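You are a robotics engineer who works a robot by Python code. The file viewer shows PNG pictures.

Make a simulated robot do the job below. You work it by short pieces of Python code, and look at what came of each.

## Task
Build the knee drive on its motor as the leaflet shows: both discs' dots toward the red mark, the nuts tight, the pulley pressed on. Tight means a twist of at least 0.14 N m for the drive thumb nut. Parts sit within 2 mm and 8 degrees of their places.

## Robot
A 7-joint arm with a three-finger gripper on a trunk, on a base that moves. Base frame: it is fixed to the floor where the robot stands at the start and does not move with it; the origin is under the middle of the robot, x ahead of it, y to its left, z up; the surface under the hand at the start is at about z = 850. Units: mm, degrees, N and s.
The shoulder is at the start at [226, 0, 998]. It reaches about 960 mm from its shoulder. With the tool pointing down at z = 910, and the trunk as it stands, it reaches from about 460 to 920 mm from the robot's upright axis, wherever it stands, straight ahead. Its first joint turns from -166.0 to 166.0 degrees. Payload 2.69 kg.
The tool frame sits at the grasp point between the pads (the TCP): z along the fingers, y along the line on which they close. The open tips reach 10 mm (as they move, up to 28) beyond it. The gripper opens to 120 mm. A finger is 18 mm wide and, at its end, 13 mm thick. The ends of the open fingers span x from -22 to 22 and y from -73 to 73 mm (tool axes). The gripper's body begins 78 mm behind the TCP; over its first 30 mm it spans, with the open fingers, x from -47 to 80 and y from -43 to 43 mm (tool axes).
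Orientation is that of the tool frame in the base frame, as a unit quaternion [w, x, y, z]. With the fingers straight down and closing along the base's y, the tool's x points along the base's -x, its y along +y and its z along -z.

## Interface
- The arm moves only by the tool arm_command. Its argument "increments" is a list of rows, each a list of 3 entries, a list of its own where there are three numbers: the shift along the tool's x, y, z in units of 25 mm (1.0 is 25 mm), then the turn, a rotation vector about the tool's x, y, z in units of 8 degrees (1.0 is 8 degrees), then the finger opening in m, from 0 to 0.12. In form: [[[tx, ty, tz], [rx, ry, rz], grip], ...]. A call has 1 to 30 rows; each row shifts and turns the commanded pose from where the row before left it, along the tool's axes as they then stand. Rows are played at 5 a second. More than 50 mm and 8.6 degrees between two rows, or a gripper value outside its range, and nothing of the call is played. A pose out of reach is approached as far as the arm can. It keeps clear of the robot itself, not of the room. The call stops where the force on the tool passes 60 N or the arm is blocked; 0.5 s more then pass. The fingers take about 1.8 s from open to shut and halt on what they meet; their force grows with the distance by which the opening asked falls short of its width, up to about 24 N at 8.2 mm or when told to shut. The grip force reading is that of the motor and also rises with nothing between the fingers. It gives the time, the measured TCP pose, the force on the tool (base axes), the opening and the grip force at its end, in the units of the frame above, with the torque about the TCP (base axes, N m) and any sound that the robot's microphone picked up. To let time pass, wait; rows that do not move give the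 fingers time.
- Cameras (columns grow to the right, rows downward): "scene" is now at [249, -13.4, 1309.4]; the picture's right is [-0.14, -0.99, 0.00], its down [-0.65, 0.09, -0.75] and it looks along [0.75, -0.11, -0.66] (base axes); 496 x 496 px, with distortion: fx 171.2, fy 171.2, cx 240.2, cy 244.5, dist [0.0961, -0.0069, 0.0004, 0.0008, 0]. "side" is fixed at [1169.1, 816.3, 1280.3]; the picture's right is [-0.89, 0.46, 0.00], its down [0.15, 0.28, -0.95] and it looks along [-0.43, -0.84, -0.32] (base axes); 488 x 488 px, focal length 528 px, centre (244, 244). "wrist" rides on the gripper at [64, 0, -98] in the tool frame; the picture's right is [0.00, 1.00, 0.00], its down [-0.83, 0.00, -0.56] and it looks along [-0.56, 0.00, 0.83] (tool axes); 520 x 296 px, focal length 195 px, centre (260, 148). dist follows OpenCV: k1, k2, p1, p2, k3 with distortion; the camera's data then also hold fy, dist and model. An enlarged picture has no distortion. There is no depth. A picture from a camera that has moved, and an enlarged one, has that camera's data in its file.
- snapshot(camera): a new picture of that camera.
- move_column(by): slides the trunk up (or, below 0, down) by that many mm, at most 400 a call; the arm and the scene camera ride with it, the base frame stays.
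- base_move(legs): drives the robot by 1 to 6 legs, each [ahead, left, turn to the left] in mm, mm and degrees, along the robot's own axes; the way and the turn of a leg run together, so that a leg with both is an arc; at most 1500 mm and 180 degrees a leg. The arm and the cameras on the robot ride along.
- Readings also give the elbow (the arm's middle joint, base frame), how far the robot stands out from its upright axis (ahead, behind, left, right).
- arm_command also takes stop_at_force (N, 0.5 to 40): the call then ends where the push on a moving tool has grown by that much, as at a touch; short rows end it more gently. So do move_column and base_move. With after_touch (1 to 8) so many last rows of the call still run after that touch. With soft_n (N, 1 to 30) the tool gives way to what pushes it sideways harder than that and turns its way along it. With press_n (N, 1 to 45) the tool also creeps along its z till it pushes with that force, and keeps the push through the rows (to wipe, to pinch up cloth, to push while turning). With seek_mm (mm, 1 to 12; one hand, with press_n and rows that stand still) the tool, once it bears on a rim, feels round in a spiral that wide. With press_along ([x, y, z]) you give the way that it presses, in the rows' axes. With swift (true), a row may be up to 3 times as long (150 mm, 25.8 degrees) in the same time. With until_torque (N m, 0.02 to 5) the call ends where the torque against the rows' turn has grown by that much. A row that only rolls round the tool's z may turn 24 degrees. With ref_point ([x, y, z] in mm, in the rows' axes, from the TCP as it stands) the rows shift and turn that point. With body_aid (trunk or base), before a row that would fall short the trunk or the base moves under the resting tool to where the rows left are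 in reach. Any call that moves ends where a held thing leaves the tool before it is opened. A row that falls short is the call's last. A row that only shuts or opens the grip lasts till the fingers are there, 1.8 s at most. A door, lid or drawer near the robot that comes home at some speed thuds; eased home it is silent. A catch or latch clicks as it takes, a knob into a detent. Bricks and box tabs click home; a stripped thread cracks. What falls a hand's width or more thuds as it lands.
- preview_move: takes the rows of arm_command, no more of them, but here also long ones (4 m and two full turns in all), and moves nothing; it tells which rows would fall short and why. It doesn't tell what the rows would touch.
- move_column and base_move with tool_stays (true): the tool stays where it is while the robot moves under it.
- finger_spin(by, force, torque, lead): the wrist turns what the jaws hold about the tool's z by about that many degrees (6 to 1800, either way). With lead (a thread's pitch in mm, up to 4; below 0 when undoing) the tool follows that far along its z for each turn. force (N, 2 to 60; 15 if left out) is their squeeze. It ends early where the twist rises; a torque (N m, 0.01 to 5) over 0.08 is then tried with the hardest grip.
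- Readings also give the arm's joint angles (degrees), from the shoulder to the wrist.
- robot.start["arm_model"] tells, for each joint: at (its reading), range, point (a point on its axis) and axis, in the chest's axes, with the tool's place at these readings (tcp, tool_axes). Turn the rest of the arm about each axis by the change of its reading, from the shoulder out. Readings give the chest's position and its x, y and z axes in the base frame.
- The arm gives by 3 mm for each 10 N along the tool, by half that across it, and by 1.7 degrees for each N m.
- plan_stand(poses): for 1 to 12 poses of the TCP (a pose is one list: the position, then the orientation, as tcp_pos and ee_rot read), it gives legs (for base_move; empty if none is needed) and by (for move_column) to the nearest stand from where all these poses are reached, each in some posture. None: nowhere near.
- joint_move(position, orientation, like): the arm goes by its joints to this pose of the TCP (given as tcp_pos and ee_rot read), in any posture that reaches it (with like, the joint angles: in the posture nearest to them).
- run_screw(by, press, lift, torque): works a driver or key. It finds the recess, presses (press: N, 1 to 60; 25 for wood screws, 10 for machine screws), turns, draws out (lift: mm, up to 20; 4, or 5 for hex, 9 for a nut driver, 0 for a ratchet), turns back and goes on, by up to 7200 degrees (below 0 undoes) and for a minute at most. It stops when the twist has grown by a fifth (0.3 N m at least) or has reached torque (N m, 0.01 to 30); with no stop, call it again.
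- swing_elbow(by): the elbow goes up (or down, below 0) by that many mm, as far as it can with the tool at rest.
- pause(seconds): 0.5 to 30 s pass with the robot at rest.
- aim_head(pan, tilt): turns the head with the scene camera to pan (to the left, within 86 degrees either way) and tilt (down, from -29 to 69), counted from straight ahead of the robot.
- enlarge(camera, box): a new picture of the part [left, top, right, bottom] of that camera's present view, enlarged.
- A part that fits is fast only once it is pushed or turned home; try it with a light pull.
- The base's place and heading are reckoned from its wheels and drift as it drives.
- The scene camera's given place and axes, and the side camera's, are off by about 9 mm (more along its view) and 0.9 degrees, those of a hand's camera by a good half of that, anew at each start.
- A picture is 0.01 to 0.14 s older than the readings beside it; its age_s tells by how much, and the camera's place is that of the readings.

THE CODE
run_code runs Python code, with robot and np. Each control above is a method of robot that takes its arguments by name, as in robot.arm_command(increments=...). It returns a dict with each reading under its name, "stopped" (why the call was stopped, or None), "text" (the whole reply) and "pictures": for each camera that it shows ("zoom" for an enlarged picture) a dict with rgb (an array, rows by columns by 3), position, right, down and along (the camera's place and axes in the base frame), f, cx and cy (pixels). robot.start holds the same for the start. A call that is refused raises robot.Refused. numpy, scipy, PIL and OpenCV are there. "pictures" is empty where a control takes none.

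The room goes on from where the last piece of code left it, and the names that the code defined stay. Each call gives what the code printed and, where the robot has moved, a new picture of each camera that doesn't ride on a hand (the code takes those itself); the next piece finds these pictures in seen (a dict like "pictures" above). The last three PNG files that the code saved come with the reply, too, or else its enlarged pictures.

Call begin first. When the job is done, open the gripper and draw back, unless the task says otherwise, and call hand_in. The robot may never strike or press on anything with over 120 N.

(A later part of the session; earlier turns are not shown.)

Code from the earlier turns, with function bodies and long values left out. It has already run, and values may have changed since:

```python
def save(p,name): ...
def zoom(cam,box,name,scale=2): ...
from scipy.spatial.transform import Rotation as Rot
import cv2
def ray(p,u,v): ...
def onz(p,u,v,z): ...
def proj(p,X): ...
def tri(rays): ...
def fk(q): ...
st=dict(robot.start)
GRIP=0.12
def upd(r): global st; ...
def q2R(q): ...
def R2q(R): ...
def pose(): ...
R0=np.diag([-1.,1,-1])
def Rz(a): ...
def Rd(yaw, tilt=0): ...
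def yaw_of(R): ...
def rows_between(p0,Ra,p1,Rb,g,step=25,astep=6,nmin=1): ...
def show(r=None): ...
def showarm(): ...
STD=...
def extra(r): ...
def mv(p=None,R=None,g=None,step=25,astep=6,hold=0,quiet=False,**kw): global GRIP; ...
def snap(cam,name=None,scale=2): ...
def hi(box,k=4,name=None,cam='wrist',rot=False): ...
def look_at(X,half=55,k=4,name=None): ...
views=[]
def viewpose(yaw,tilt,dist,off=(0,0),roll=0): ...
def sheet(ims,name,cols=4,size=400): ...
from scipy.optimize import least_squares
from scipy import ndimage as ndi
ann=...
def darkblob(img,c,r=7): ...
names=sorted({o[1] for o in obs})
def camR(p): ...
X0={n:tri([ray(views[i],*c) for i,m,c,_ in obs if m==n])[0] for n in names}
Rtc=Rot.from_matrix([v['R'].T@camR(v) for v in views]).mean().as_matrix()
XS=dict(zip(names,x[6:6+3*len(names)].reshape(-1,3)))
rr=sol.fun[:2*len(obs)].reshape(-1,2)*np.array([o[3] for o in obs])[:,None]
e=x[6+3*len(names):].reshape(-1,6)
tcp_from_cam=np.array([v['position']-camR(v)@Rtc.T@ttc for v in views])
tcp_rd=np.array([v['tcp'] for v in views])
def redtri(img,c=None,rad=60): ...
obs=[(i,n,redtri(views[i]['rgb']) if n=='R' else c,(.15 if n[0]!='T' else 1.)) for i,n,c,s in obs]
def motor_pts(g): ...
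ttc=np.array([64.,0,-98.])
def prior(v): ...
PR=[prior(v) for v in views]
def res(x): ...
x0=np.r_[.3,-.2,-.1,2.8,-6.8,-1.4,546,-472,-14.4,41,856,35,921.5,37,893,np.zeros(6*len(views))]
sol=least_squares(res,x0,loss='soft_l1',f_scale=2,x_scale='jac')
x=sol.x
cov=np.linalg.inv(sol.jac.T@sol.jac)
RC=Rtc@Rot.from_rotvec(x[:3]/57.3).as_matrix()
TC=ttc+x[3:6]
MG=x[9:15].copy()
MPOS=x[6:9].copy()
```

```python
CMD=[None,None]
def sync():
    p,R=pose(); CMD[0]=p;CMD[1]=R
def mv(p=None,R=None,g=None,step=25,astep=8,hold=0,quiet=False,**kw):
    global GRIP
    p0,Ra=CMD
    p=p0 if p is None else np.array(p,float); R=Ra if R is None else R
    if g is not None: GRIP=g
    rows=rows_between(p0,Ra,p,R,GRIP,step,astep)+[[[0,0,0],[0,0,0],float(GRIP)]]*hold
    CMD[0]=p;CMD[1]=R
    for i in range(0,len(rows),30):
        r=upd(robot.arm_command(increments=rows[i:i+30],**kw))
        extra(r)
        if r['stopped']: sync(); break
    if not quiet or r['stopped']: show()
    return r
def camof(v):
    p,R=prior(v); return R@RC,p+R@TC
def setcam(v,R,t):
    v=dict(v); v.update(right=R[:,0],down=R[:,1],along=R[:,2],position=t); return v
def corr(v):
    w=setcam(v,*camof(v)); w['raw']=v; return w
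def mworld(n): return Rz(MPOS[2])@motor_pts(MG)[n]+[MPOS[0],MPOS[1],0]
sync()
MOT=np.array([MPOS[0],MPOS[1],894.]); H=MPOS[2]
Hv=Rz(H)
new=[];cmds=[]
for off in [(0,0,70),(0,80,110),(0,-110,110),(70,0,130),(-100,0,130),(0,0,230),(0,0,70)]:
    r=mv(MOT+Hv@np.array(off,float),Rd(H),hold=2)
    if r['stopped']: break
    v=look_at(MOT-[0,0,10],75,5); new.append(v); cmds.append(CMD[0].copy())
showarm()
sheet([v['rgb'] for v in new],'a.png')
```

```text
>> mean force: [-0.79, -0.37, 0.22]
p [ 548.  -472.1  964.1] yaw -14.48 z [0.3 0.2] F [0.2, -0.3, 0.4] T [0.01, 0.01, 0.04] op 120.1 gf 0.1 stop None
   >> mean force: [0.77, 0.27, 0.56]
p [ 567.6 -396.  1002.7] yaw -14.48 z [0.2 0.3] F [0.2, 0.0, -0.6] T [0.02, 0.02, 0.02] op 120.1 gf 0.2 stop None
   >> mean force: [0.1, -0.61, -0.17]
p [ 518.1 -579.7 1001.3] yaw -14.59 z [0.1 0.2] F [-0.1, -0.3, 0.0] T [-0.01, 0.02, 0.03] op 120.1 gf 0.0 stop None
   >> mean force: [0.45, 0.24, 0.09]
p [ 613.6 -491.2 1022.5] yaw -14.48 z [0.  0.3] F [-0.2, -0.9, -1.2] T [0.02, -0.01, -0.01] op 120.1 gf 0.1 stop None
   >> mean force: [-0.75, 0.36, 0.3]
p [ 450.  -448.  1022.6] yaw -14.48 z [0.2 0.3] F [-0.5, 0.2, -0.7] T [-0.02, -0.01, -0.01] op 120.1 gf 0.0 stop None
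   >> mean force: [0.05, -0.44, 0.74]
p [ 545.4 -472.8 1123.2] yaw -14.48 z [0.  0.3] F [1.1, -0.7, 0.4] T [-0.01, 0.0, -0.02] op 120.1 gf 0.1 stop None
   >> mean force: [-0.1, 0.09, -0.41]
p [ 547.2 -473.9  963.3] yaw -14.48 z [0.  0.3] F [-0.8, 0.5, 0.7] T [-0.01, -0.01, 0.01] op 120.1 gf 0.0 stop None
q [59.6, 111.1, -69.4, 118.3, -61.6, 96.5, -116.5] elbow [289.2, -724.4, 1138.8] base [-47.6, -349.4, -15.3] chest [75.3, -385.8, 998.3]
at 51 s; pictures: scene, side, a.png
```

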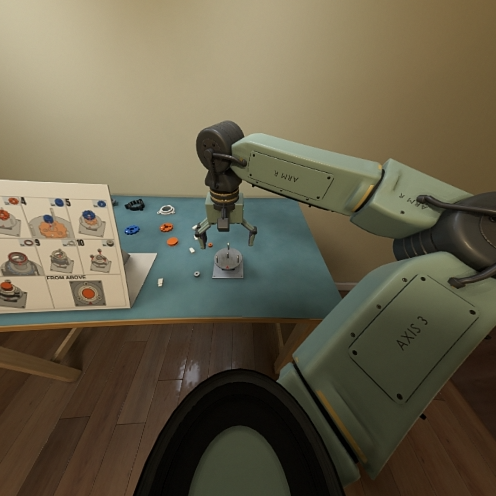

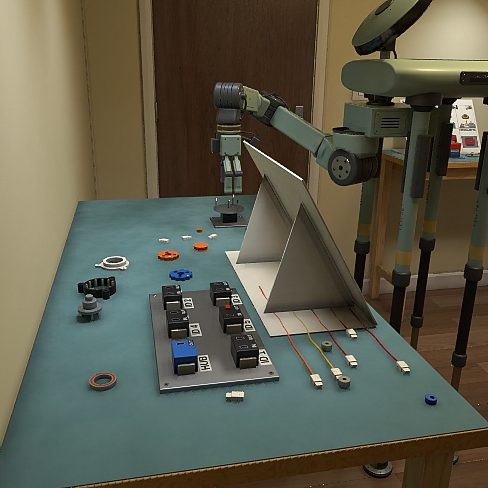

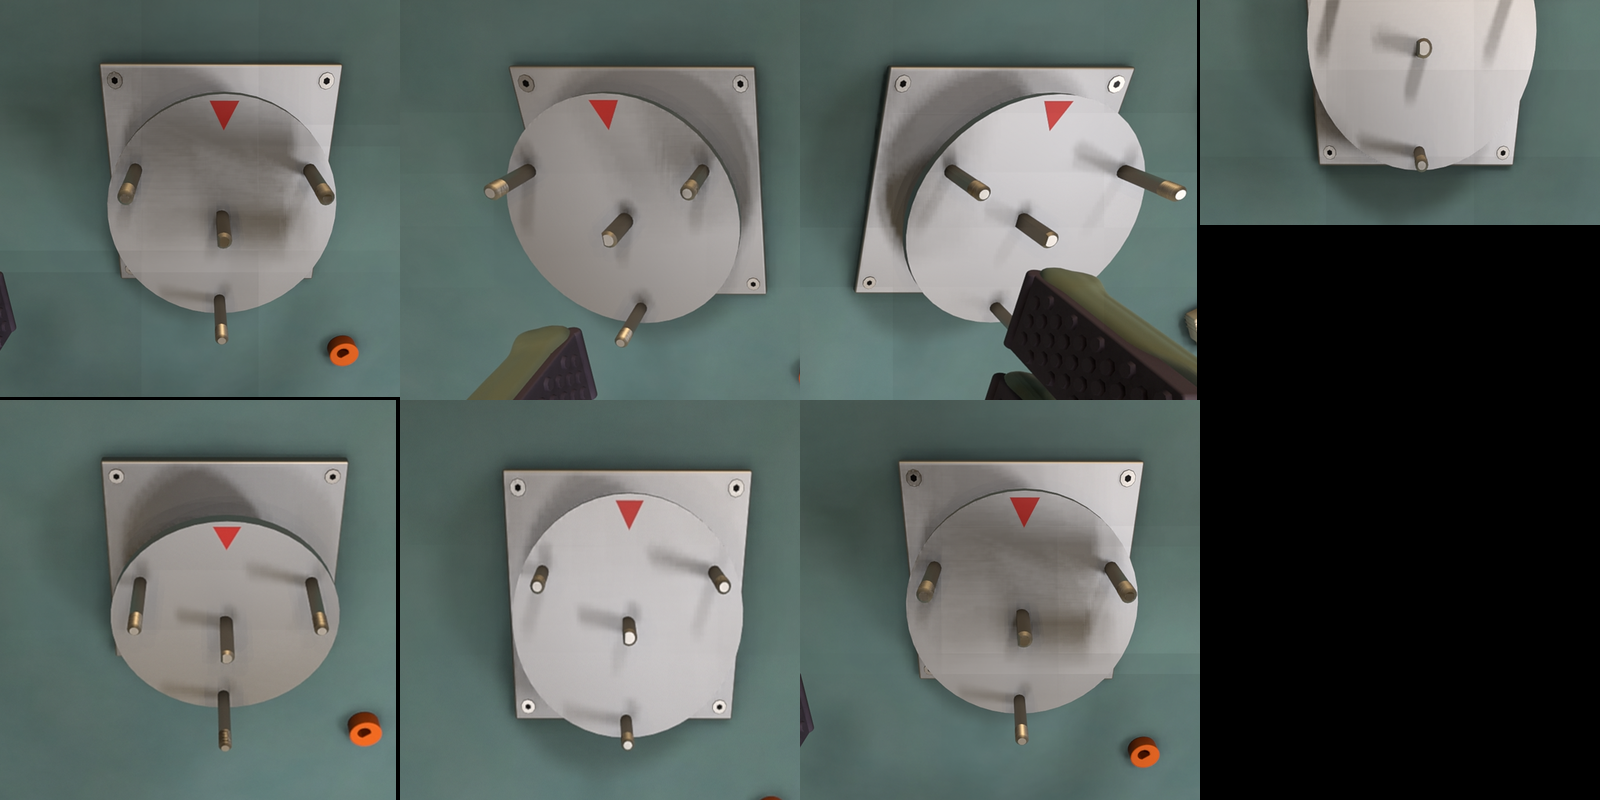

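```python
vis=[['S0','S1','R'],['S0','S1','S2','R'],['S0','S1','S3','R'],['S2','S3'],['S0','S1','R'],['S0','S1','S2','S3','R'],['S0','S1','R']]
def findscrew(v,c,X):
    d=(X-v['position'])@v['along']; s=v['f']/d
    g=ndi.gaussian_filter(v['rgb'].astype(float).mean(2),0.6*s); rr=int(2.0*s)
    x0,y0=int(round(c[0])),int(round(c[1]))
    if x0-2*rr<0 or y0-2*rr<0 or x0+2*rr>=g.shape[1] or y0+2*rr>=g.shape[0]: return None
    w=g[y0-rr:y0+rr+1,x0-rr:x0+rr+1]; iy,ix=np.unravel_index(np.argmin(w),w.shape)
    return darkblob(v['rgb'],(x0-rr+ix,y0-rr+iy),max(3,int(round(1.9*s))))
n0=len(views)
for j,(v,ns) in enumerate(zip(new,vis)):
    w=corr(v)
    for n in ns:
        c=proj(w,mworld(n)); c2=redtri(v['rgb'],c) if n=='R' else findscrew(w,c,mworld(n))
        obs.append((n0+j,n,c2,.15))
    views.append(v)
PR=[prior(v) for v in views]
x0=np.r_[x,np.zeros(6*len(new))]
sol=least_squares(res,x0,loss='soft_l1',f_scale=2,x_scale='jac'); x=sol.x
cov=np.linalg.inv(sol.jac.T@sol.jac)
print(x[:15]);print(np.sqrt(np.diag(cov))[:15]);print(x[15:].reshape(-1,6).std(0),np.sqrt(np.mean(sol.fun[:2*len(obs)]**2)))
RC=Rtc@Rot.from_rotvec(x[:3]/57.3).as_matrix(); TC=ttc+x[3:6]; MG=x[9:15].copy(); MPOS=x[6:9].copy(); ECAL=x[15:].reshape(-1,6).copy()
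for j in range(len(new)):
    Rr=Rot.from_rotvec(ECAL[n0+j,3:]/57.3).as_matrix()@PR[n0+j][1]
    print(PR[n0+j][0]+ECAL[n0+j,:3]-cmds[j],ECAL[n0+j],np.degrees(Rot.from_matrix(Rr@Rd(H).T).as_rotvec()))
```

```text
[   0.4    -0.33   -0.06    4.8    -6.73   -7.58  545.73 -472.29  -14.49   41.94  855.98   35.81  923.32   37.8   894.11]
[0.03 0.05 0.07 0.26 0.2  0.72 0.15 0.15 0.08 0.09 0.58 0.09 0.58 0.08 0.57]
[0.42 0.39 0.61 0.03 0.05 0.07] 0.7935272724654456
[-0.29  0.01  0.36] [-1.39  0.09  0.21 -0.02 -0.13  0.01] [ 0.31 -0.4  -0.02]
[ 1.28 -0.58  0.49] [-0.01 -0.18  0.59 -0.04  0.02 -0.02] [ 0.18 -0.13 -0.05]
[ 0.15 -1.09 -1.68] [ 0.09 -0.13  0.46  0.07 -0.04  0.04] [ 0.41 -0.23 -0.01]
[-0.75 -1.31 -1.1 ] [-0.42  0.05 -0.1   0.01  0.02 -0.07] [ 0.35 -0.08 -0.  ]
[-0.02 -0.91 -1.52] [-0.25 -0.69 -0.67 -0.05 -0.02 -0.02] [ 0.28 -0.29 -0.05]
[-0.12 -1.71 -0.64] [ 0.11 -0.78 -0.2  -0.03  0.   -0.01] [ 0.36 -0.13 -0.03]
[ 0.98 -1.08 -1.43] [ 0.48  0.   -0.77  0.01 -0.05 -0.07] [ 0.26 -0.19 -0.05]
at 51 s; pictures: none, as the robot has not moved
```

```python
STD.add('mean force')
def wview(box,k): return corr(hi(box,k))
def curcam():
    p,R=pose(); return dict(position=p+R@TC,right=(R@RC)[:,0],down=(R@RC)[:,1],along=(R@RC)[:,2],f=195.12,cx=260.,cy=148.)
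def tile(c,k=6):
    tw,th=520/k,296/k
    x0=min(max(c[0]-tw/2,0),520-tw);y0=min(max(c[1]-th/2,0),296-th)
    p=robot.enlarge(camera='wrist',box=[float(x0),float(y0),float(x0+tw),float(y0+th)])['pictures']['zoom']
    p=dict(p); p['cx']-=.5;p['cy']-=.5; p.update(tcp=np.array(st['tcp_pos']),R=q2R(st['ee_rot']),op=st['opening'])
    return corr(p)
def visible_screws(cam,margin=5):
    out=[]
    for n in ('S0','S1','S2','S3'):
        X=mworld(n);o=cam['position']; ok=True
        for z in (888,894):
            Y=X+(o-X)*(z-X[2])/(o[2]-X[2])
            if np.hypot(*(Y[:2]-MPOS[:2]))<45.5: ok=False
        c=proj(cam,X)
        if ok and margin<c[0]<520-margin and margin<c[1]<296-margin: out.append(n)
    return out
def locate(feats=None,verbose=True,useR=True,dbg=None,shift=np.zeros(3)):
    cam=curcam(); cam['position']=cam['position']+shift
    feats=feats or visible_screws(cam)+(['R'] if useR else [])
    ob=[];ims=[]
    for n in feats:
        X=mworld(n);v=tile(proj(cam,X)); c=proj(v,X-shift)
        c2=redtri(v['rgb'],c) if n=='R' else findscrew(v,c,X)
        if c2 is not None:
            ob.append((n,v,c2)); im=v['rgb'].copy(); cv2.circle(im,tuple(int(round(a)) for a in c2),3,(0,255,0),1); ims.append(im)
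    if dbg: sheet(ims,dbg,3,520)
    p0,Rp=prior(ob[0][1]['raw'])
    def f(e):
        R=Rot.from_rotvec(e[3:]/57.3).as_matrix()@Rp; t=p0+e[:3]+R@TC; Rc=R@RC; o=[]
        for n,v,c in ob:
            d=Rc.T@(mworld(n)-t); o+=[(v['cx']+v['f']*d[0]/d[2]-c[0])/.25,(v['cy']+v['f']*d[1]/d[2]-c[1])/.25]
        return np.r_[o,(e[:3]-shift)/3,e[3:]/.06]
    s=least_squares(f,np.r_[shift,0,0,0]); e=s.x
    R=Rot.from_rotvec(e[3:]/57.3).as_matrix()@Rp; p=p0+e[:3]
    if verbose: print('loc',[o[0] for o in ob],'p',p,'yaw %.2f'%yaw_of(R),'tilt',R[:2,2]*57.3,'vs reading',e[:3],'maxres %.1f'%np.abs(s.fun).max())
    return p,R
p,R=locate()
for d in [(0,0,0),(.5,0,0),(.5,0,0),(0,1,0),(-1,0,0),(0,-1,0),(0,0,-5),(0,0,-5),(0,0,10),(0,0,0)]:
    mv(CMD[0]+d,quiet=True,hold=1); p2,R=locate(verbose=False); print(d,p2-p,'err',p2-CMD[0],R[:2,2]*57.3,yaw_of(R)); p=p2
```

```text
loc ['S0', 'S1', 'R'] p [ 546.9  -473.41  962.54] yaw -14.47 tilt [0.17 0.25] vs reading [ 0.54  0.01 -0.81] maxres 0.9
(0, 0, 0) [0.11 0.07 0.62] err [ 1.14 -1.   -0.85] [0.2  0.28] -14.454880281047565
(0.5, 0, 0) [-0.05  0.    0.11] err [ 0.59 -1.   -0.74] [0.23 0.28] -14.463007382050774
(0.5, 0, 0) [ 0.62 -0.28  0.06] err [ 0.71 -1.27 -0.68] [0.23 0.33] -14.485069935047484
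(0, 1, 0) [ 0.72  1.08 -0.21] err [ 1.43 -1.2  -0.89] [0.17 0.27] -14.484476908526636
(-1, 0, 0) [-1.37  0.25  0.02] err [ 1.06 -0.94 -0.87] [0.22 0.26] -14.481490724432843
(0, -1, 0) [-0.39 -0.62 -0.02] err [ 0.67 -0.56 -0.89] [0.23 0.31] -14.491976054875506
(0, 0, -5) [-0.14 -0.4  -4.92] err [ 0.53 -0.96 -0.81] [0.17 0.3 ] -14.477965643820843
(0, 0, -5) [ 0.14  0.02 -4.95] err [ 0.67 -0.94 -0.76] [0.2  0.28] -14.474883654288996
(0, 0, 10) [-0.29  0.02  8.75] err [ 0.38 -0.92 -2.01] [0.26 0.35] -14.46990660841947
(0, 0, 0) [ 0.06 -0.14  0.74] err [ 0.44 -1.06 -1.27] [0.23 0.35] -14.462918164497104
at 56 s; pictures: scene, side, 207_zoom.png, 208_zoom.png, 209_zoom.png
```

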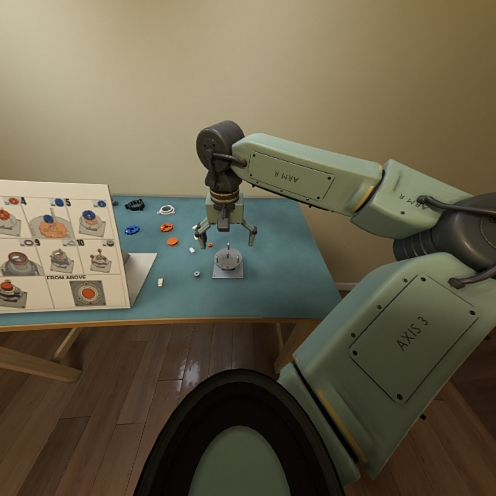

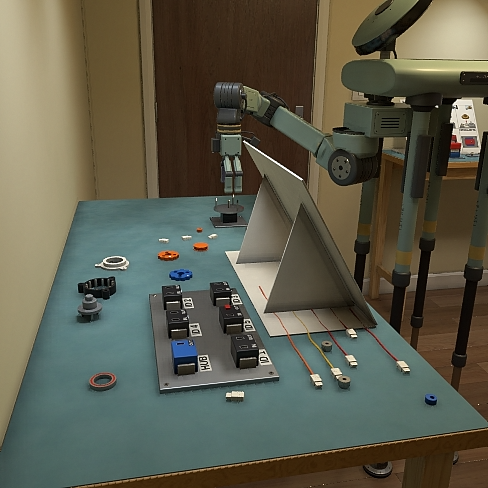

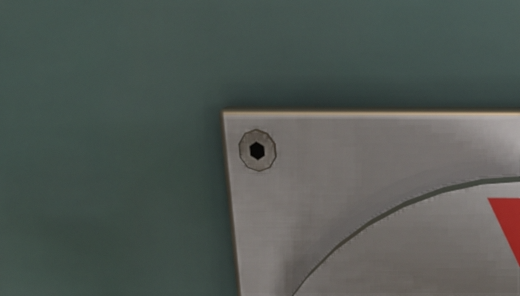

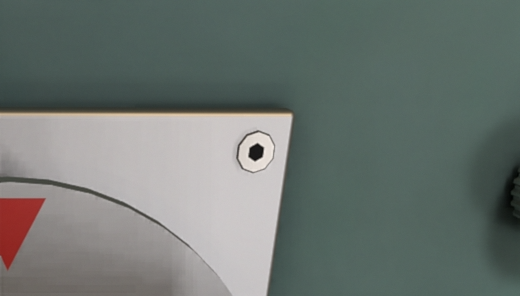

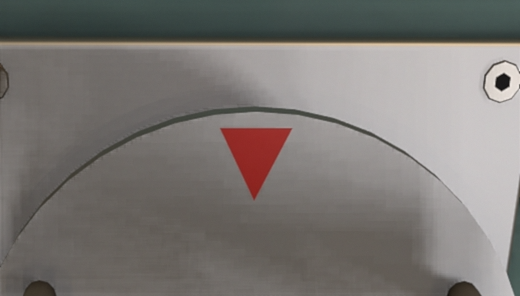

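```python
def look(X,half=20,k=6,name=None):
    W=curcam(); c=proj(W,X); d=(np.array(X)-W['position'])@W['along']; h=half*195/d
    box=[int(max(0,c[0]-h)),int(max(0,c[1]-h)),int(min(520,c[0]+h)),int(min(296,c[1]+h))]
    return corr(hi(box,k,name))
def rect(v,c,z,half=15,res=20,yaw=None):
    # top view on plane z; picture up = +x of frame turned by yaw, left = +y
    yaw=H if yaw is None else yaw
    n=int(2*half*res); g=(np.arange(n)+.5)/res-half
    A,B=np.meshgrid(g,g); L=np.stack([-B,-A,0*A],-1)@Rz(yaw).T+[c[0],c[1],z]
    uv=proj(v,L).astype(np.float32)
    return cv2.remap(v['rgb'],uv[...,0],uv[...,1],cv2.INTER_CUBIC)
def orange_c(v):
    a=v['rgb'].astype(float); m=(a[...,0]>150)&(a[...,1]>a[...,2]+25)&(a[...,0]>a[...,1]*1.7)
    lab,n=ndi.label(m);k=np.argmax(ndi.sum(m,lab,range(1,n+1)))+1; return np.array(ndi.center_of_mass(ndi.binary_fill_holes(lab==k)))[::-1]
vs=[corr(views[i]) for i in (0,2,9,12,14,18,20)]
OC,e_=tri([ray(v,*orange_c(v)) for v in vs]); print(OC,e_)
mv(MOT+Hv@np.array([25,0,55]),Rd(H),hold=1)
pl,Rl=locate(['S0','S1','R']); SH1=look([MPOS[0],MPOS[1],912],14); 
mv([OC[0],OC[1],950],Rd(H))
mv(np.r_[OC[:2],890]+Hv@[25,0,0],Rd(H),hold=1); OC1=look(OC,14)
sheet([SH1['rgb'],OC1['rgb'],rect(SH1,MPOS,917,8,40),rect(OC1,OC,OC[2],12,30)],'a.png',2,600)
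```

```text
[ 653.   -427.45  858.37] [np.float64(0.5185277290369602), np.float64(1.1682467357291249), np.float64(0.9166456490443975), np.float64(0.29295441475744066), np.float64(0.5461630704011708), np.float64(1.1335337117164226), np.float64(0.37179851448428675)]
p [ 571.6 -479.7  948. ] yaw -14.48 z [-0.1  0.5] F [0.1, -0.2, -0.8] T [-0.01, -0.05, 0.0] op 120.1 gf 0.1 stop None
loc ['S0', 'S1', 'R'] p [ 571.23 -479.19  947.63] yaw -14.47 tilt [-0.01  0.39] vs reading [ 0.03  0.22 -0.1 ] maxres 1.3
p [ 653.5 -428.6  950.4] yaw -14.48 z [-0.1  0.4] F [-0.4, -0.2, 0.2] T [0.01, 0.0, 0.0] op 120.1 gf 0.1 stop None
p [ 679.4 -435.3  888.1] yaw -14.48 z [0.1 0.5] F [-0.4, 0.4, 0.0] T [0.0, 0.01, 0.01] op 120.1 gf 0.0 stop None
at 59 s; pictures: scene, side, a.png
```

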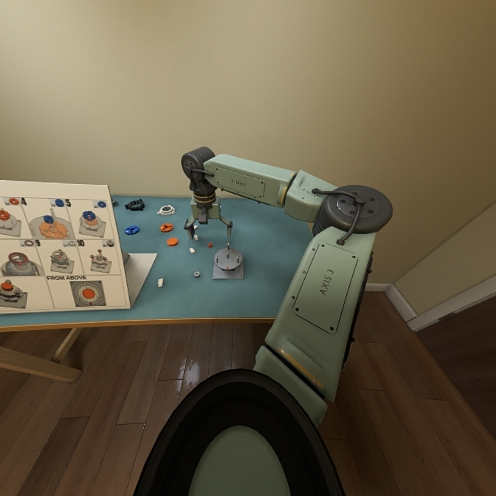

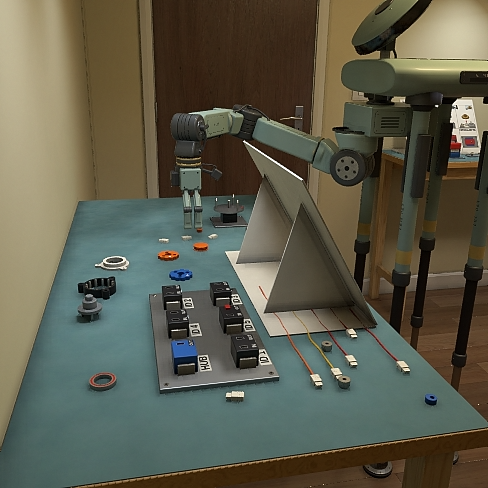

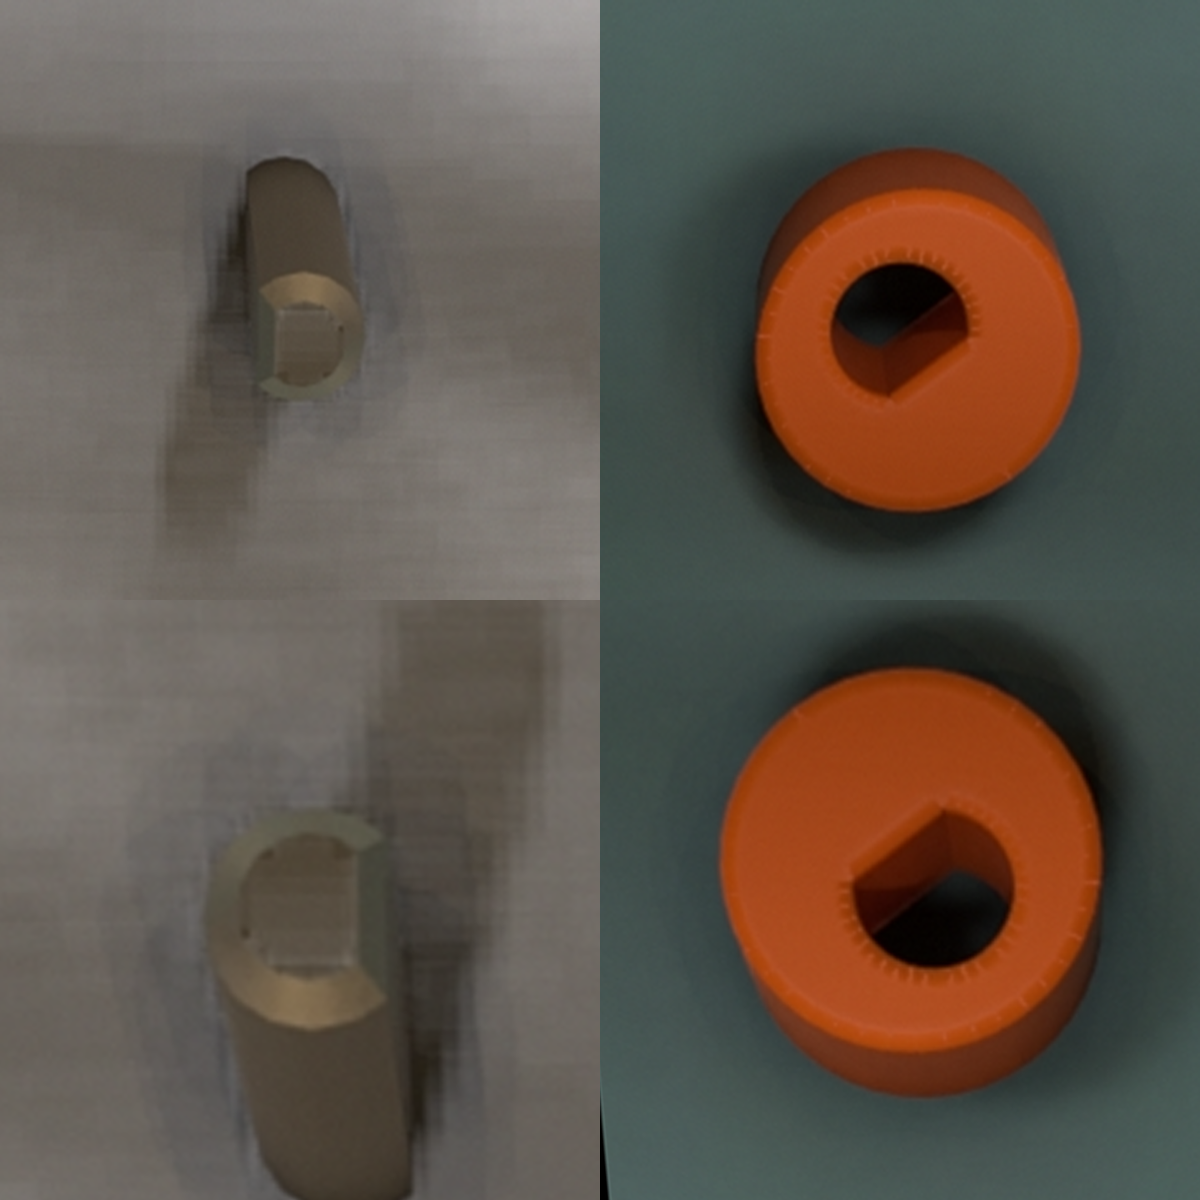

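```python
def edges(v,Pw,Tw,w,sig=0.8,sign=None):
    uv=proj(v,Pw); t=proj(v,Pw+0.05*Tw)-uv; t/=np.linalg.norm(t,axis=1)[:,None]; n=np.stack([t[:,1],-t[:,0]],1)
    s=np.arange(-w-1,w+1.01,.25)
    if '_s' not in v: v['_s']=cv2.GaussianBlur(np.sqrt(v['rgb'].astype(np.float32))*16,(0,0),sig)
    prof=0
    for a in (-1.5,0,1.5):
        q=(uv[:,None,:]+s[None,:,None]*n[:,None,:]+a*t[:,None,:]).astype(np.float32)
        prof=prof+cv2.remap(v['_s'],q[...,0],q[...,1],cv2.INTER_CUBIC,borderMode=cv2.BORDER_REPLICATE)/3
    dpr=(prof[:,8:]-prof[:,:-8])/2
    g=np.linalg.norm(dpr,axis=2); ss=s[4:-4]
    gw=g*(1-.3*(ss/w)**2); k=np.clip(np.argmax(gw,1),2,len(ss)-3); i=np.arange(len(k))
    a,b,c=g[i,k-2],g[i,k],g[i,k+2]; off=np.clip((a-c)/(2*(a-2*b+c)-1e-9),-1,1)*.5
    hh,ww=v['rgb'].shape[:2]; ok=(uv[:,0]>2)&(uv[:,1]>2)&(uv[:,0]<ww-3)&(uv[:,1]<hh-3)
    return uv+(ss[k]+off)[:,None]*n,n,b*ok
def efit(vs,model,x0,ws=(8,4,2,2),sig=None,gmin=3,verbose=True):
    x=np.array(x0,float); x00=x.copy()
    for w in ws:
        E=[edges(v,*model(x,v),w) for v in vs]
        def f(x):
            o=[((proj(v,model(x,v)[0])-e[0])*e[1]).sum(1)*np.clip(e[2]/10,0,1)*(e[2]>gmin) for v,e in zip(vs,E)]
            if sig is not None: o.append((x-x00)/np.array(sig)*.5)
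            return np.concatenate(o)
        s=least_squares(f,x,loss='cauchy',f_scale=max(.5,w/4)); x=s.x
    if verbose: print('fit',x,'med res %.2f'%np.median(np.abs(s.fun)),'inl %.2f'%np.mean(np.abs(s.fun)<1))
    return x
def circ(c,r,a0=0,a1=360,n=60):
    a=np.radians(np.linspace(a0,a1,n,endpoint=(a1-a0<360))); d=np.stack([np.cos(a),np.sin(a),0*a],1)
    return np.array(c,float)+r*d,np.stack([-d[:,1],d[:,0],0*a],1)
def line(a,b,n=10):
    a=np.array(a,float);b=np.array(b,float);t=np.linspace(0,1,n)[:,None]; return a+(b-a)*t,np.tile((b-a)/np.linalg.norm(b-a),(n,1))
def cat(*L): return np.concatenate([l[0] for l in L]),np.concatenate([l[1] for l in L])
def dirv(a): return np.array([np.cos(np.radians(a)),np.sin(np.radians(a)),0])
def camdir(v,c): d=v['position'][:2]-np.array(c[:2]); return np.degrees(np.arctan2(d[1],d[0]))
def draw(v,Pw,scale=1,col=(0,255,0),img=None):
    im=cv2.resize(v['rgb'],None,fx=scale,fy=scale,interpolation=cv2.INTER_CUBIC) if img is None else img
    for u in proj(v,Pw): cv2.circle(im,(int(round(((u[0]+.5)*scale-.5)*16)),int(round(((u[1]+.5)*scale-.5)*16))),16,col,-1,cv2.LINE_AA,4)
    return im
def dhole(c,r,fl,a):
    ha=np.degrees(np.arccos(fl/r)); c=np.array(c,float); hw=np.sqrt(r*r-fl*fl)*.85
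    return cat(circ(c,r,a+ha+8,a+360-ha-8,30),line(c+fl*dirv(a)-hw*dirv(a+90),c+fl*dirv(a)+hw*dirv(a+90),14))
def cam_model(x,v):
    cx,cy,z,a,R_,r,fl,e,h=x; c=np.array([cx,cy,z]); cd=camdir(v,c)
    return cat(circ(c-[0,0,.4],R_),dhole(c-e*dirv(a)-[0,0,.4],r,fl,a),circ(c-[0,0,h],R_,cd-55,cd+55,25))
c0=onz(OC1,*orange_c(OC1),858)
xo=efit([OC1],cam_model,[c0[0],c0[1],858.4,H+33,7.5,3.25,2.3,1.5,8],sig=[5,5,.01,30,1,1,1,1,2])
yawp=H+33
mv(np.r_[xo[:2],905],Rd(yawp),g=0.032,hold=6)
OC2=look(xo[:3],14); W=snap('wrist','b.png')
xo2=efit([OC2],cam_model,xo,ws=(14,8,4,2,2),sig=[5,5,.01,30,1,1,1,1,2])
sheet([draw(OC1,cam_model(xo,OC1)[0],2),draw(OC2,cam_model(xo2,OC2)[0],2)],'a.png',2,600)
```

```text
code21:39: RuntimeWarning: invalid value encountered in arccos
  ha=np.degrees(np.arccos(fl/r)); c=np.array(c,float); hw=np.sqrt(r*r-fl*fl)*.85
code21:39: RuntimeWarning: invalid value encountered in sqrt
  ha=np.degrees(np.arccos(fl/r)); c=np.array(c,float); hw=np.sqrt(r*r-fl*fl)*.85
fit [ 654.56 -428.29  858.4    23.84    7.68    3.21    2.19    1.43    7.66] med res 0.14 inl 1.00
p [ 656.4 -429.1  905.1] yaw 18.30 z [0.2 0.4] F [-0.5, -0.4, 0.1] T [0.02, 0.01, 0.0] op 32.2 gf 0.1 stop None
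fit [ 653.99 -427.48  858.4    22.62    7.69    3.25    2.19    1.25    7.66] med res 0.13 inl 0.93
at 62 s; pictures: scene, side, b.png, a.png
```

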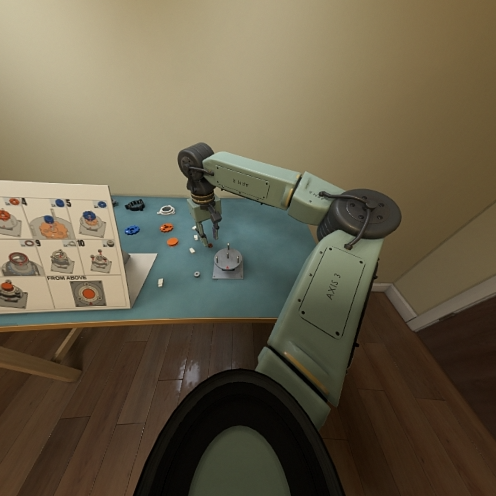

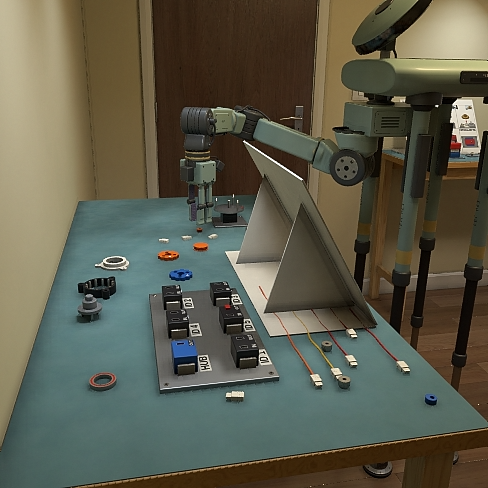

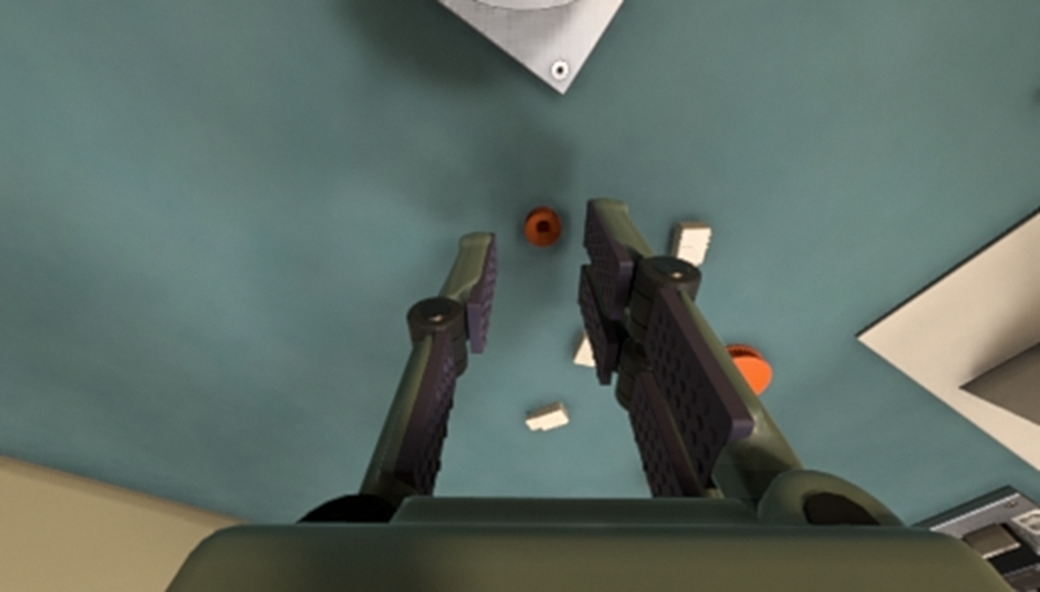

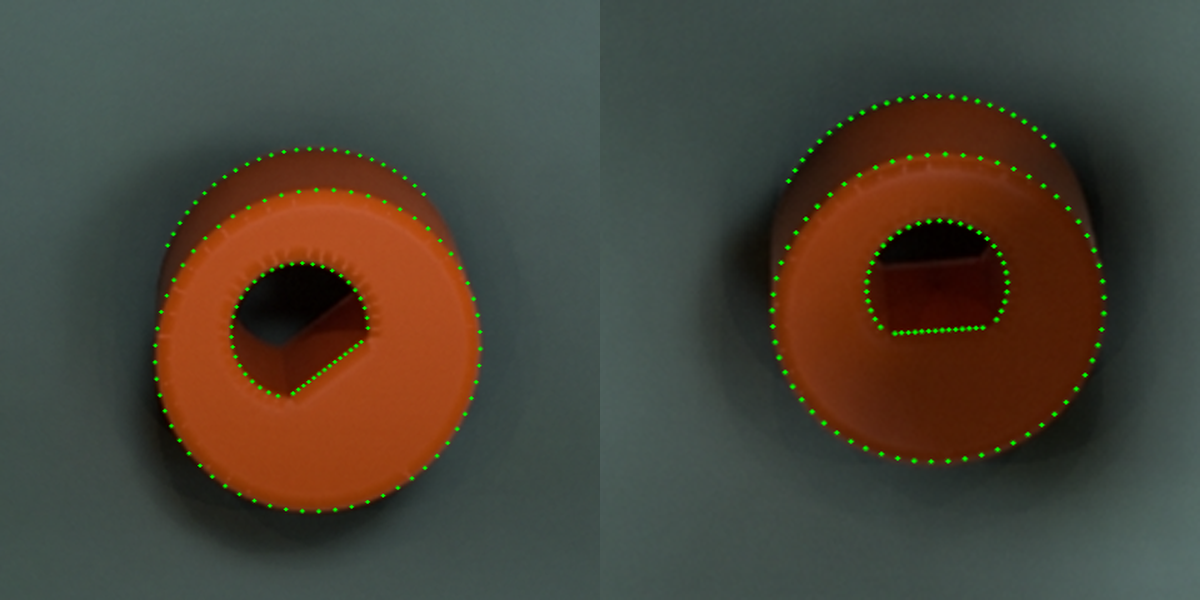

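```python
def tp(v): return prior(v['raw'])
p,R=tp(OC2); d=np.r_[xo2[:2]-p[:2],0]; print(d)
mv(CMD[0]+d+[0,0,-18],Rd(23.2),hold=1)
OC3=look(xo[:3],14)
xo3=efit([OC3],cam_model,xo2,ws=(14,8,4,2,2),sig=[5,5,.01,30,1,1,1,1,2]); p,R=tp(OC3); print(R.T@(xo3[:3]-p))
d=np.r_[xo3[:2]-p[:2],0]
mv(CMD[0]+d,hold=1)
r=mv(CMD[0]+[0,0,-16],step=1,stop_at_force=3); print(r['text'])
W=snap('wrist','b.png')
zoom('side',[170,200,230,250],'a.png',1.5)
```

```text
[-1.92  2.04  0.  ]
p [ 653.4 -427.1  886.3] yaw 22.96 z [0.1 0.5] F [-1.0, -0.4, 0.2] T [0.04, -0.04, 0.01] op 32.2 gf 0.0 stop None
fit [ 653.54 -427.29  858.4    24.26    7.7     3.25    2.19    1.25    7.66] med res 0.19 inl 0.96
[-0.17 -0.69 28.12]
p [ 653.6 -427.4  886. ] yaw 22.85 z [0.2 0.4] F [0.2, -0.1, 0.6] T [0.0, -0.01, 0.0] op 32.2 gf 0.1 stop None
   >> stopped in row 9: the force on the tool changed by as much as was asked; the commanded pose now lies on the row's line, as far along as the tool got
p [ 654.4 -429.1  878.6] yaw 22.85 z [0.2 0.3] F [-0.7, 0.4, 0.6] T [0.04, -0.01, 0.0] op 32.2 gf 0.1 stop stopped in row 9: the force on the tool changed by as much as was asked; the commanded pose now lies on the row's line, as far along as the tool got
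clock: 65.0
tcp_pos: [654.4, -429.1, 878.6]
ee_rot: [0.002, -0.198, 0.98, 0.002]
force: [-0.7, 0.4, 0.6]
torque: [0.04, -0.01, 0.0]
opening: 32.2
grip_force: 0.1
joint angles: [40.8, 103.3, -83.2, 104.7, -75.3, 92.6, -153.0]
elbow: [396.3, -680.1, 1086.9]
joints allow a turn about the tool's z of: [330.0, -20.0]
trunk travel left (down, up): [-576.0, 37.0]
robot x, y, heading: [-47.5, -349.4, -15.3]
stands out: [744.0, 306.0, 306.0, 306.0]
chest position: [74.8, -384.4, 999.6]
chest axes: [[0.9648, -0.263, 0.0], [0.263, 0.9648, 0.0], [0.0, 0.0, 1.0]]
head pan, tilt: [0.0, 45.1]
stopped in row 9: the force on the tool changed by as much as was asked; the commanded pose now lies on the row's line, as far along as the tool got
at 65 s; pictures: scene, side, b.png, a.png
```

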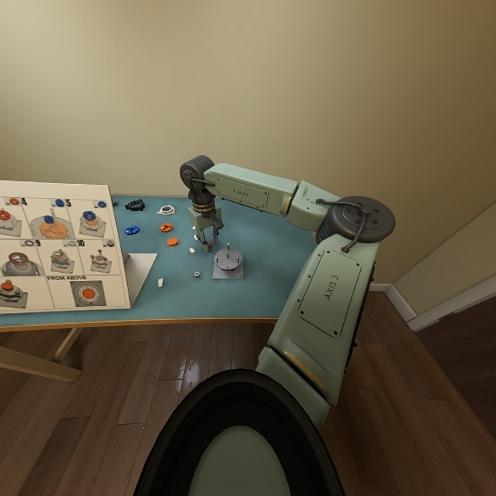

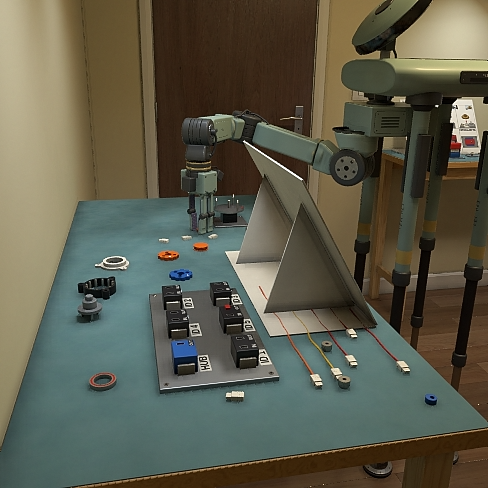

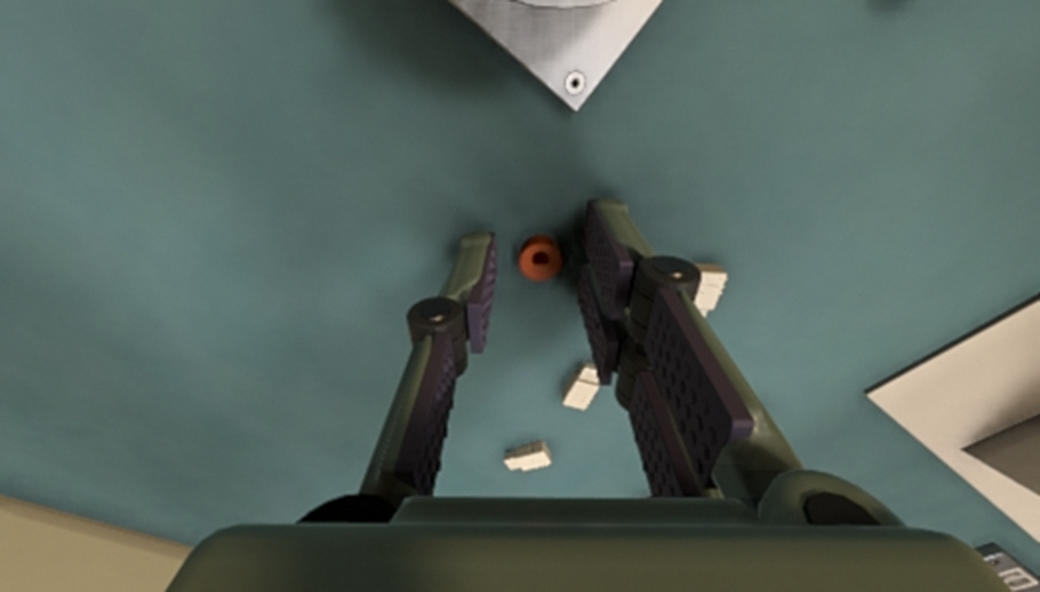

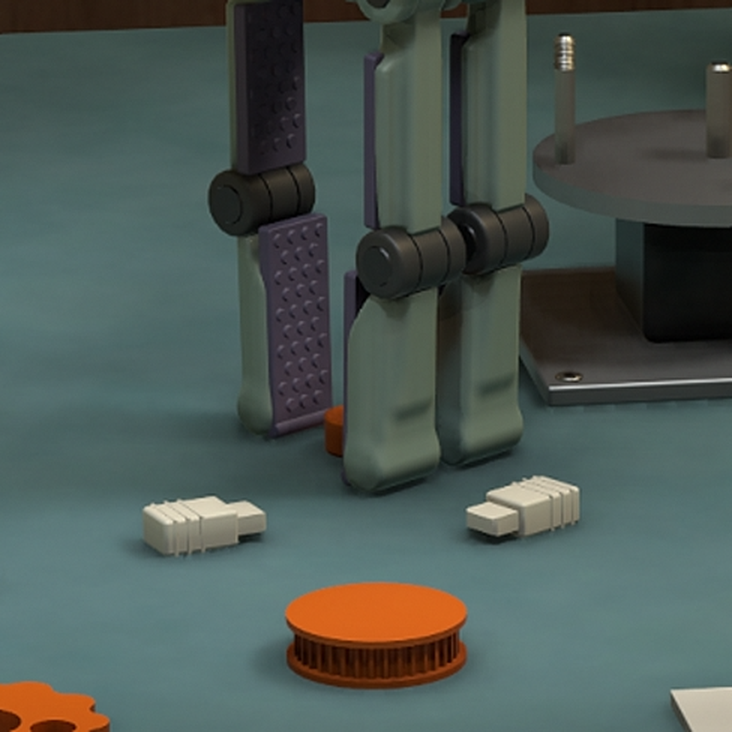

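```python
def mv(p=None,R=None,g=None,step=25,astep=8,hold=0,quiet=False,**kw):
    global GRIP
    p0,Ra=CMD; m0,Rm0=pose()
    p=p0 if p is None else np.array(p,float); R=Ra if R is None else R
    if g is not None: GRIP=g
    rows=rows_between(p0,Ra,p,R,GRIP,step,astep)+[[[0,0,0],[0,0,0],float(GRIP)]]*hold
    CMD[0]=p;CMD[1]=R
    for i in range(0,len(rows),30):
        r=upd(robot.arm_command(increments=rows[i:i+30],**kw))
        for l in r['text'].split('\n'):
            if l.split(':')[0] not in STD and l!=r['stopped']: print('   >>',l)
        if r['stopped']:
            if "row's line" in r['stopped'] and np.linalg.norm(p-p0)>0 and np.allclose(R,Ra):
                d=(p-p0)/np.linalg.norm(p-p0); CMD[0]=p0+d*((pose()[0]-p0)@d)
            else: sync()
            break
    if not quiet or r['stopped']: show()
    return r
def show(r=None):
    r=r or st
    p,R=np.array(r['tcp_pos']),q2R(r['ee_rot'])
    print('p',p,'yaw %.2f'%yaw_of(R),'z',np.round(R[:,2]*57.3,1)[:2],'F',r.get('mean force',r['force']),'T',r['torque'],'op',r['opening'],'gf',r['grip_force'],'stop',(r['stopped'] or '')[:110])
def grip(g,n=2,quiet=False): return mv(g=g,hold=n,quiet=quiet)
def rel(dx=0,dy=0,dz=0,**kw): return mv(CMD[0]+[dx,dy,dz],**kw)
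rel(dz=1.0,hold=1)
grip(0.019); grip(0.005,3)
rel(dz=10,step=4); rel(dz=55,hold=1)
def held_view(half=14,z=24,k=6):
    p,R=pose(); return look(p+R[:,2]*z,half,k)
def toolview(v):
    # same picture, camera expressed in a frame fixed to the tool: x=-tool x, y=tool y, z=up, origin TCP
    return setcam(v,R0@RC,R0@TC)
HV=held_view(16); tv=toolview(HV)
xh=efit([tv],cam_model,[0,0,-20.5,0,7.69,3.23,2.19,1.35,7.66],ws=(14,8,4,2,2),sig=[5,5,5,30,.001,.1,.1,.2,.1])
sheet([HV['rgb'],draw(tv,cam_model(xh,tv)[0],2)],'a.png',2,700)
```

```text
p [ 654.3 -428.3  879.7] yaw 22.85 z [0.2 0.4] F [0.4, 0.4, 0.0] T [0.0, 0.01, -0.01] op 32.2 gf 0.2 stop 
p [ 654.3 -428.3  879.8] yaw 22.85 z [0.2 0.4] F [-0.03, -0.02, -0.18] T [0.01, 0.0, 0.01] op 19.1 gf 0.1 stop 
p [ 654.2 -428.3  879.8] yaw 22.85 z [0.2 0.4] F [-0.17, -0.2, -0.18] T [0.0, -0.05, -0.02] op 14.5 gf 21.4 stop 
p [ 653.2 -426.9  890.5] yaw 22.96 z [0.3 0.4] F [-0.2, -0.8, 0.3] T [-0.06, -0.02, 0.0] op 14.5 gf 21.7 stop 
p [ 653.9 -428.8  944.3] yaw 22.96 z [0.  0.4] F [-0.5, -0.2, 0.1] T [-0.01, -0.03, -0.01] op 4.5 gf 0.1 stop stopped in row 4: the held thing left the tool; the commanded pose is now the measured one
fit [  9.77   1.71 -36.41   5.4    7.69   3.88   2.24   1.31  15.5 ] med res 0.08 inl 0.86
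at 70 s; pictures: scene, side, a.png
```

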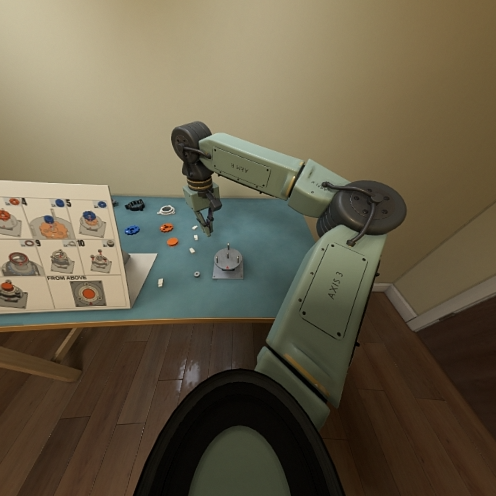

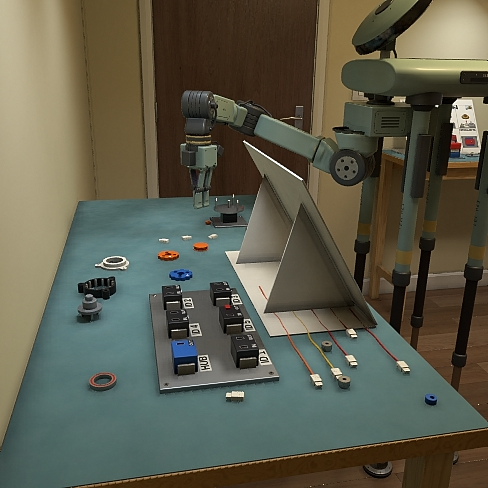

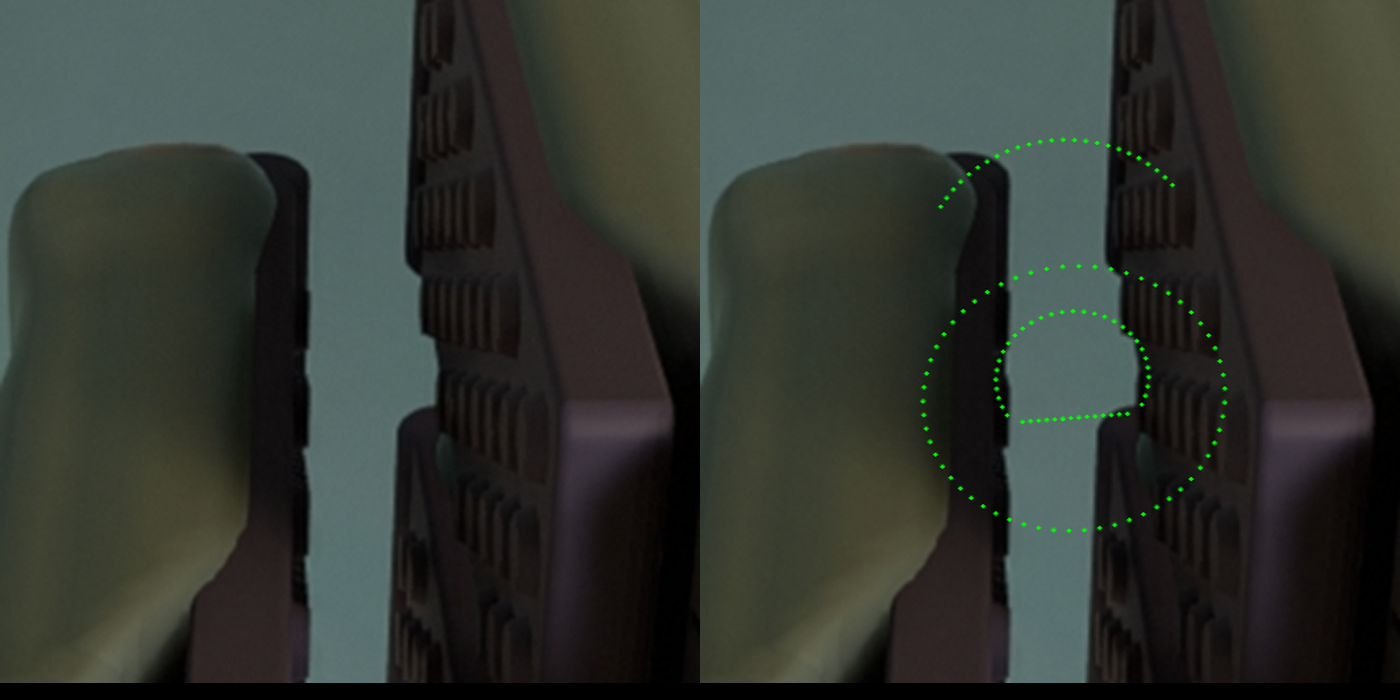

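```python
print(st['text'])
grip(0.06,3)
W=snap('wrist','b.png')
zoom('side',[185,195,245,245],'a.png',1.5)
zoom('scene',[190,225,250,285],'c.png',1.5)
```

```text
clock: 70.5
tcp_pos: [653.9, -428.8, 944.3]
ee_rot: [0.001, -0.199, 0.98, 0.003]
force: [-0.5, -0.2, 0.1]
torque: [-0.01, -0.03, -0.01]
opening: 4.5
grip_force: 0.1
joint angles: [40.2, 107.7, -77.6, 100.5, -70.0, 97.9, -154.4]
elbow: [392.6, -674.7, 1116.1]
joints allow a turn about the tool's z of: [330.0, -20.0]
trunk travel left (down, up): [-576.0, 37.0]
robot x, y, heading: [-47.5, -349.4, -15.3]
stands out: [744.0, 306.0, 306.0, 306.0]
chest position: [74.8, -384.4, 999.6]
chest axes: [[0.9648, -0.263, 0.0], [0.263, 0.9648, 0.0], [0.0, 0.0, 1.0]]
head pan, tilt: [0.0, 45.1]
stopped in row 4: the held thing left the tool; the commanded pose is now the measured one
p [ 653.9 -428.8  944.3] yaw 22.96 z [0.  0.4] F [0.24, -0.1, -0.26] T [0.0, -0.02, -0.02] op 60.2 gf 0.0 stop
at 72 s; pictures: scene, side, b.png, a.png, c.png
```

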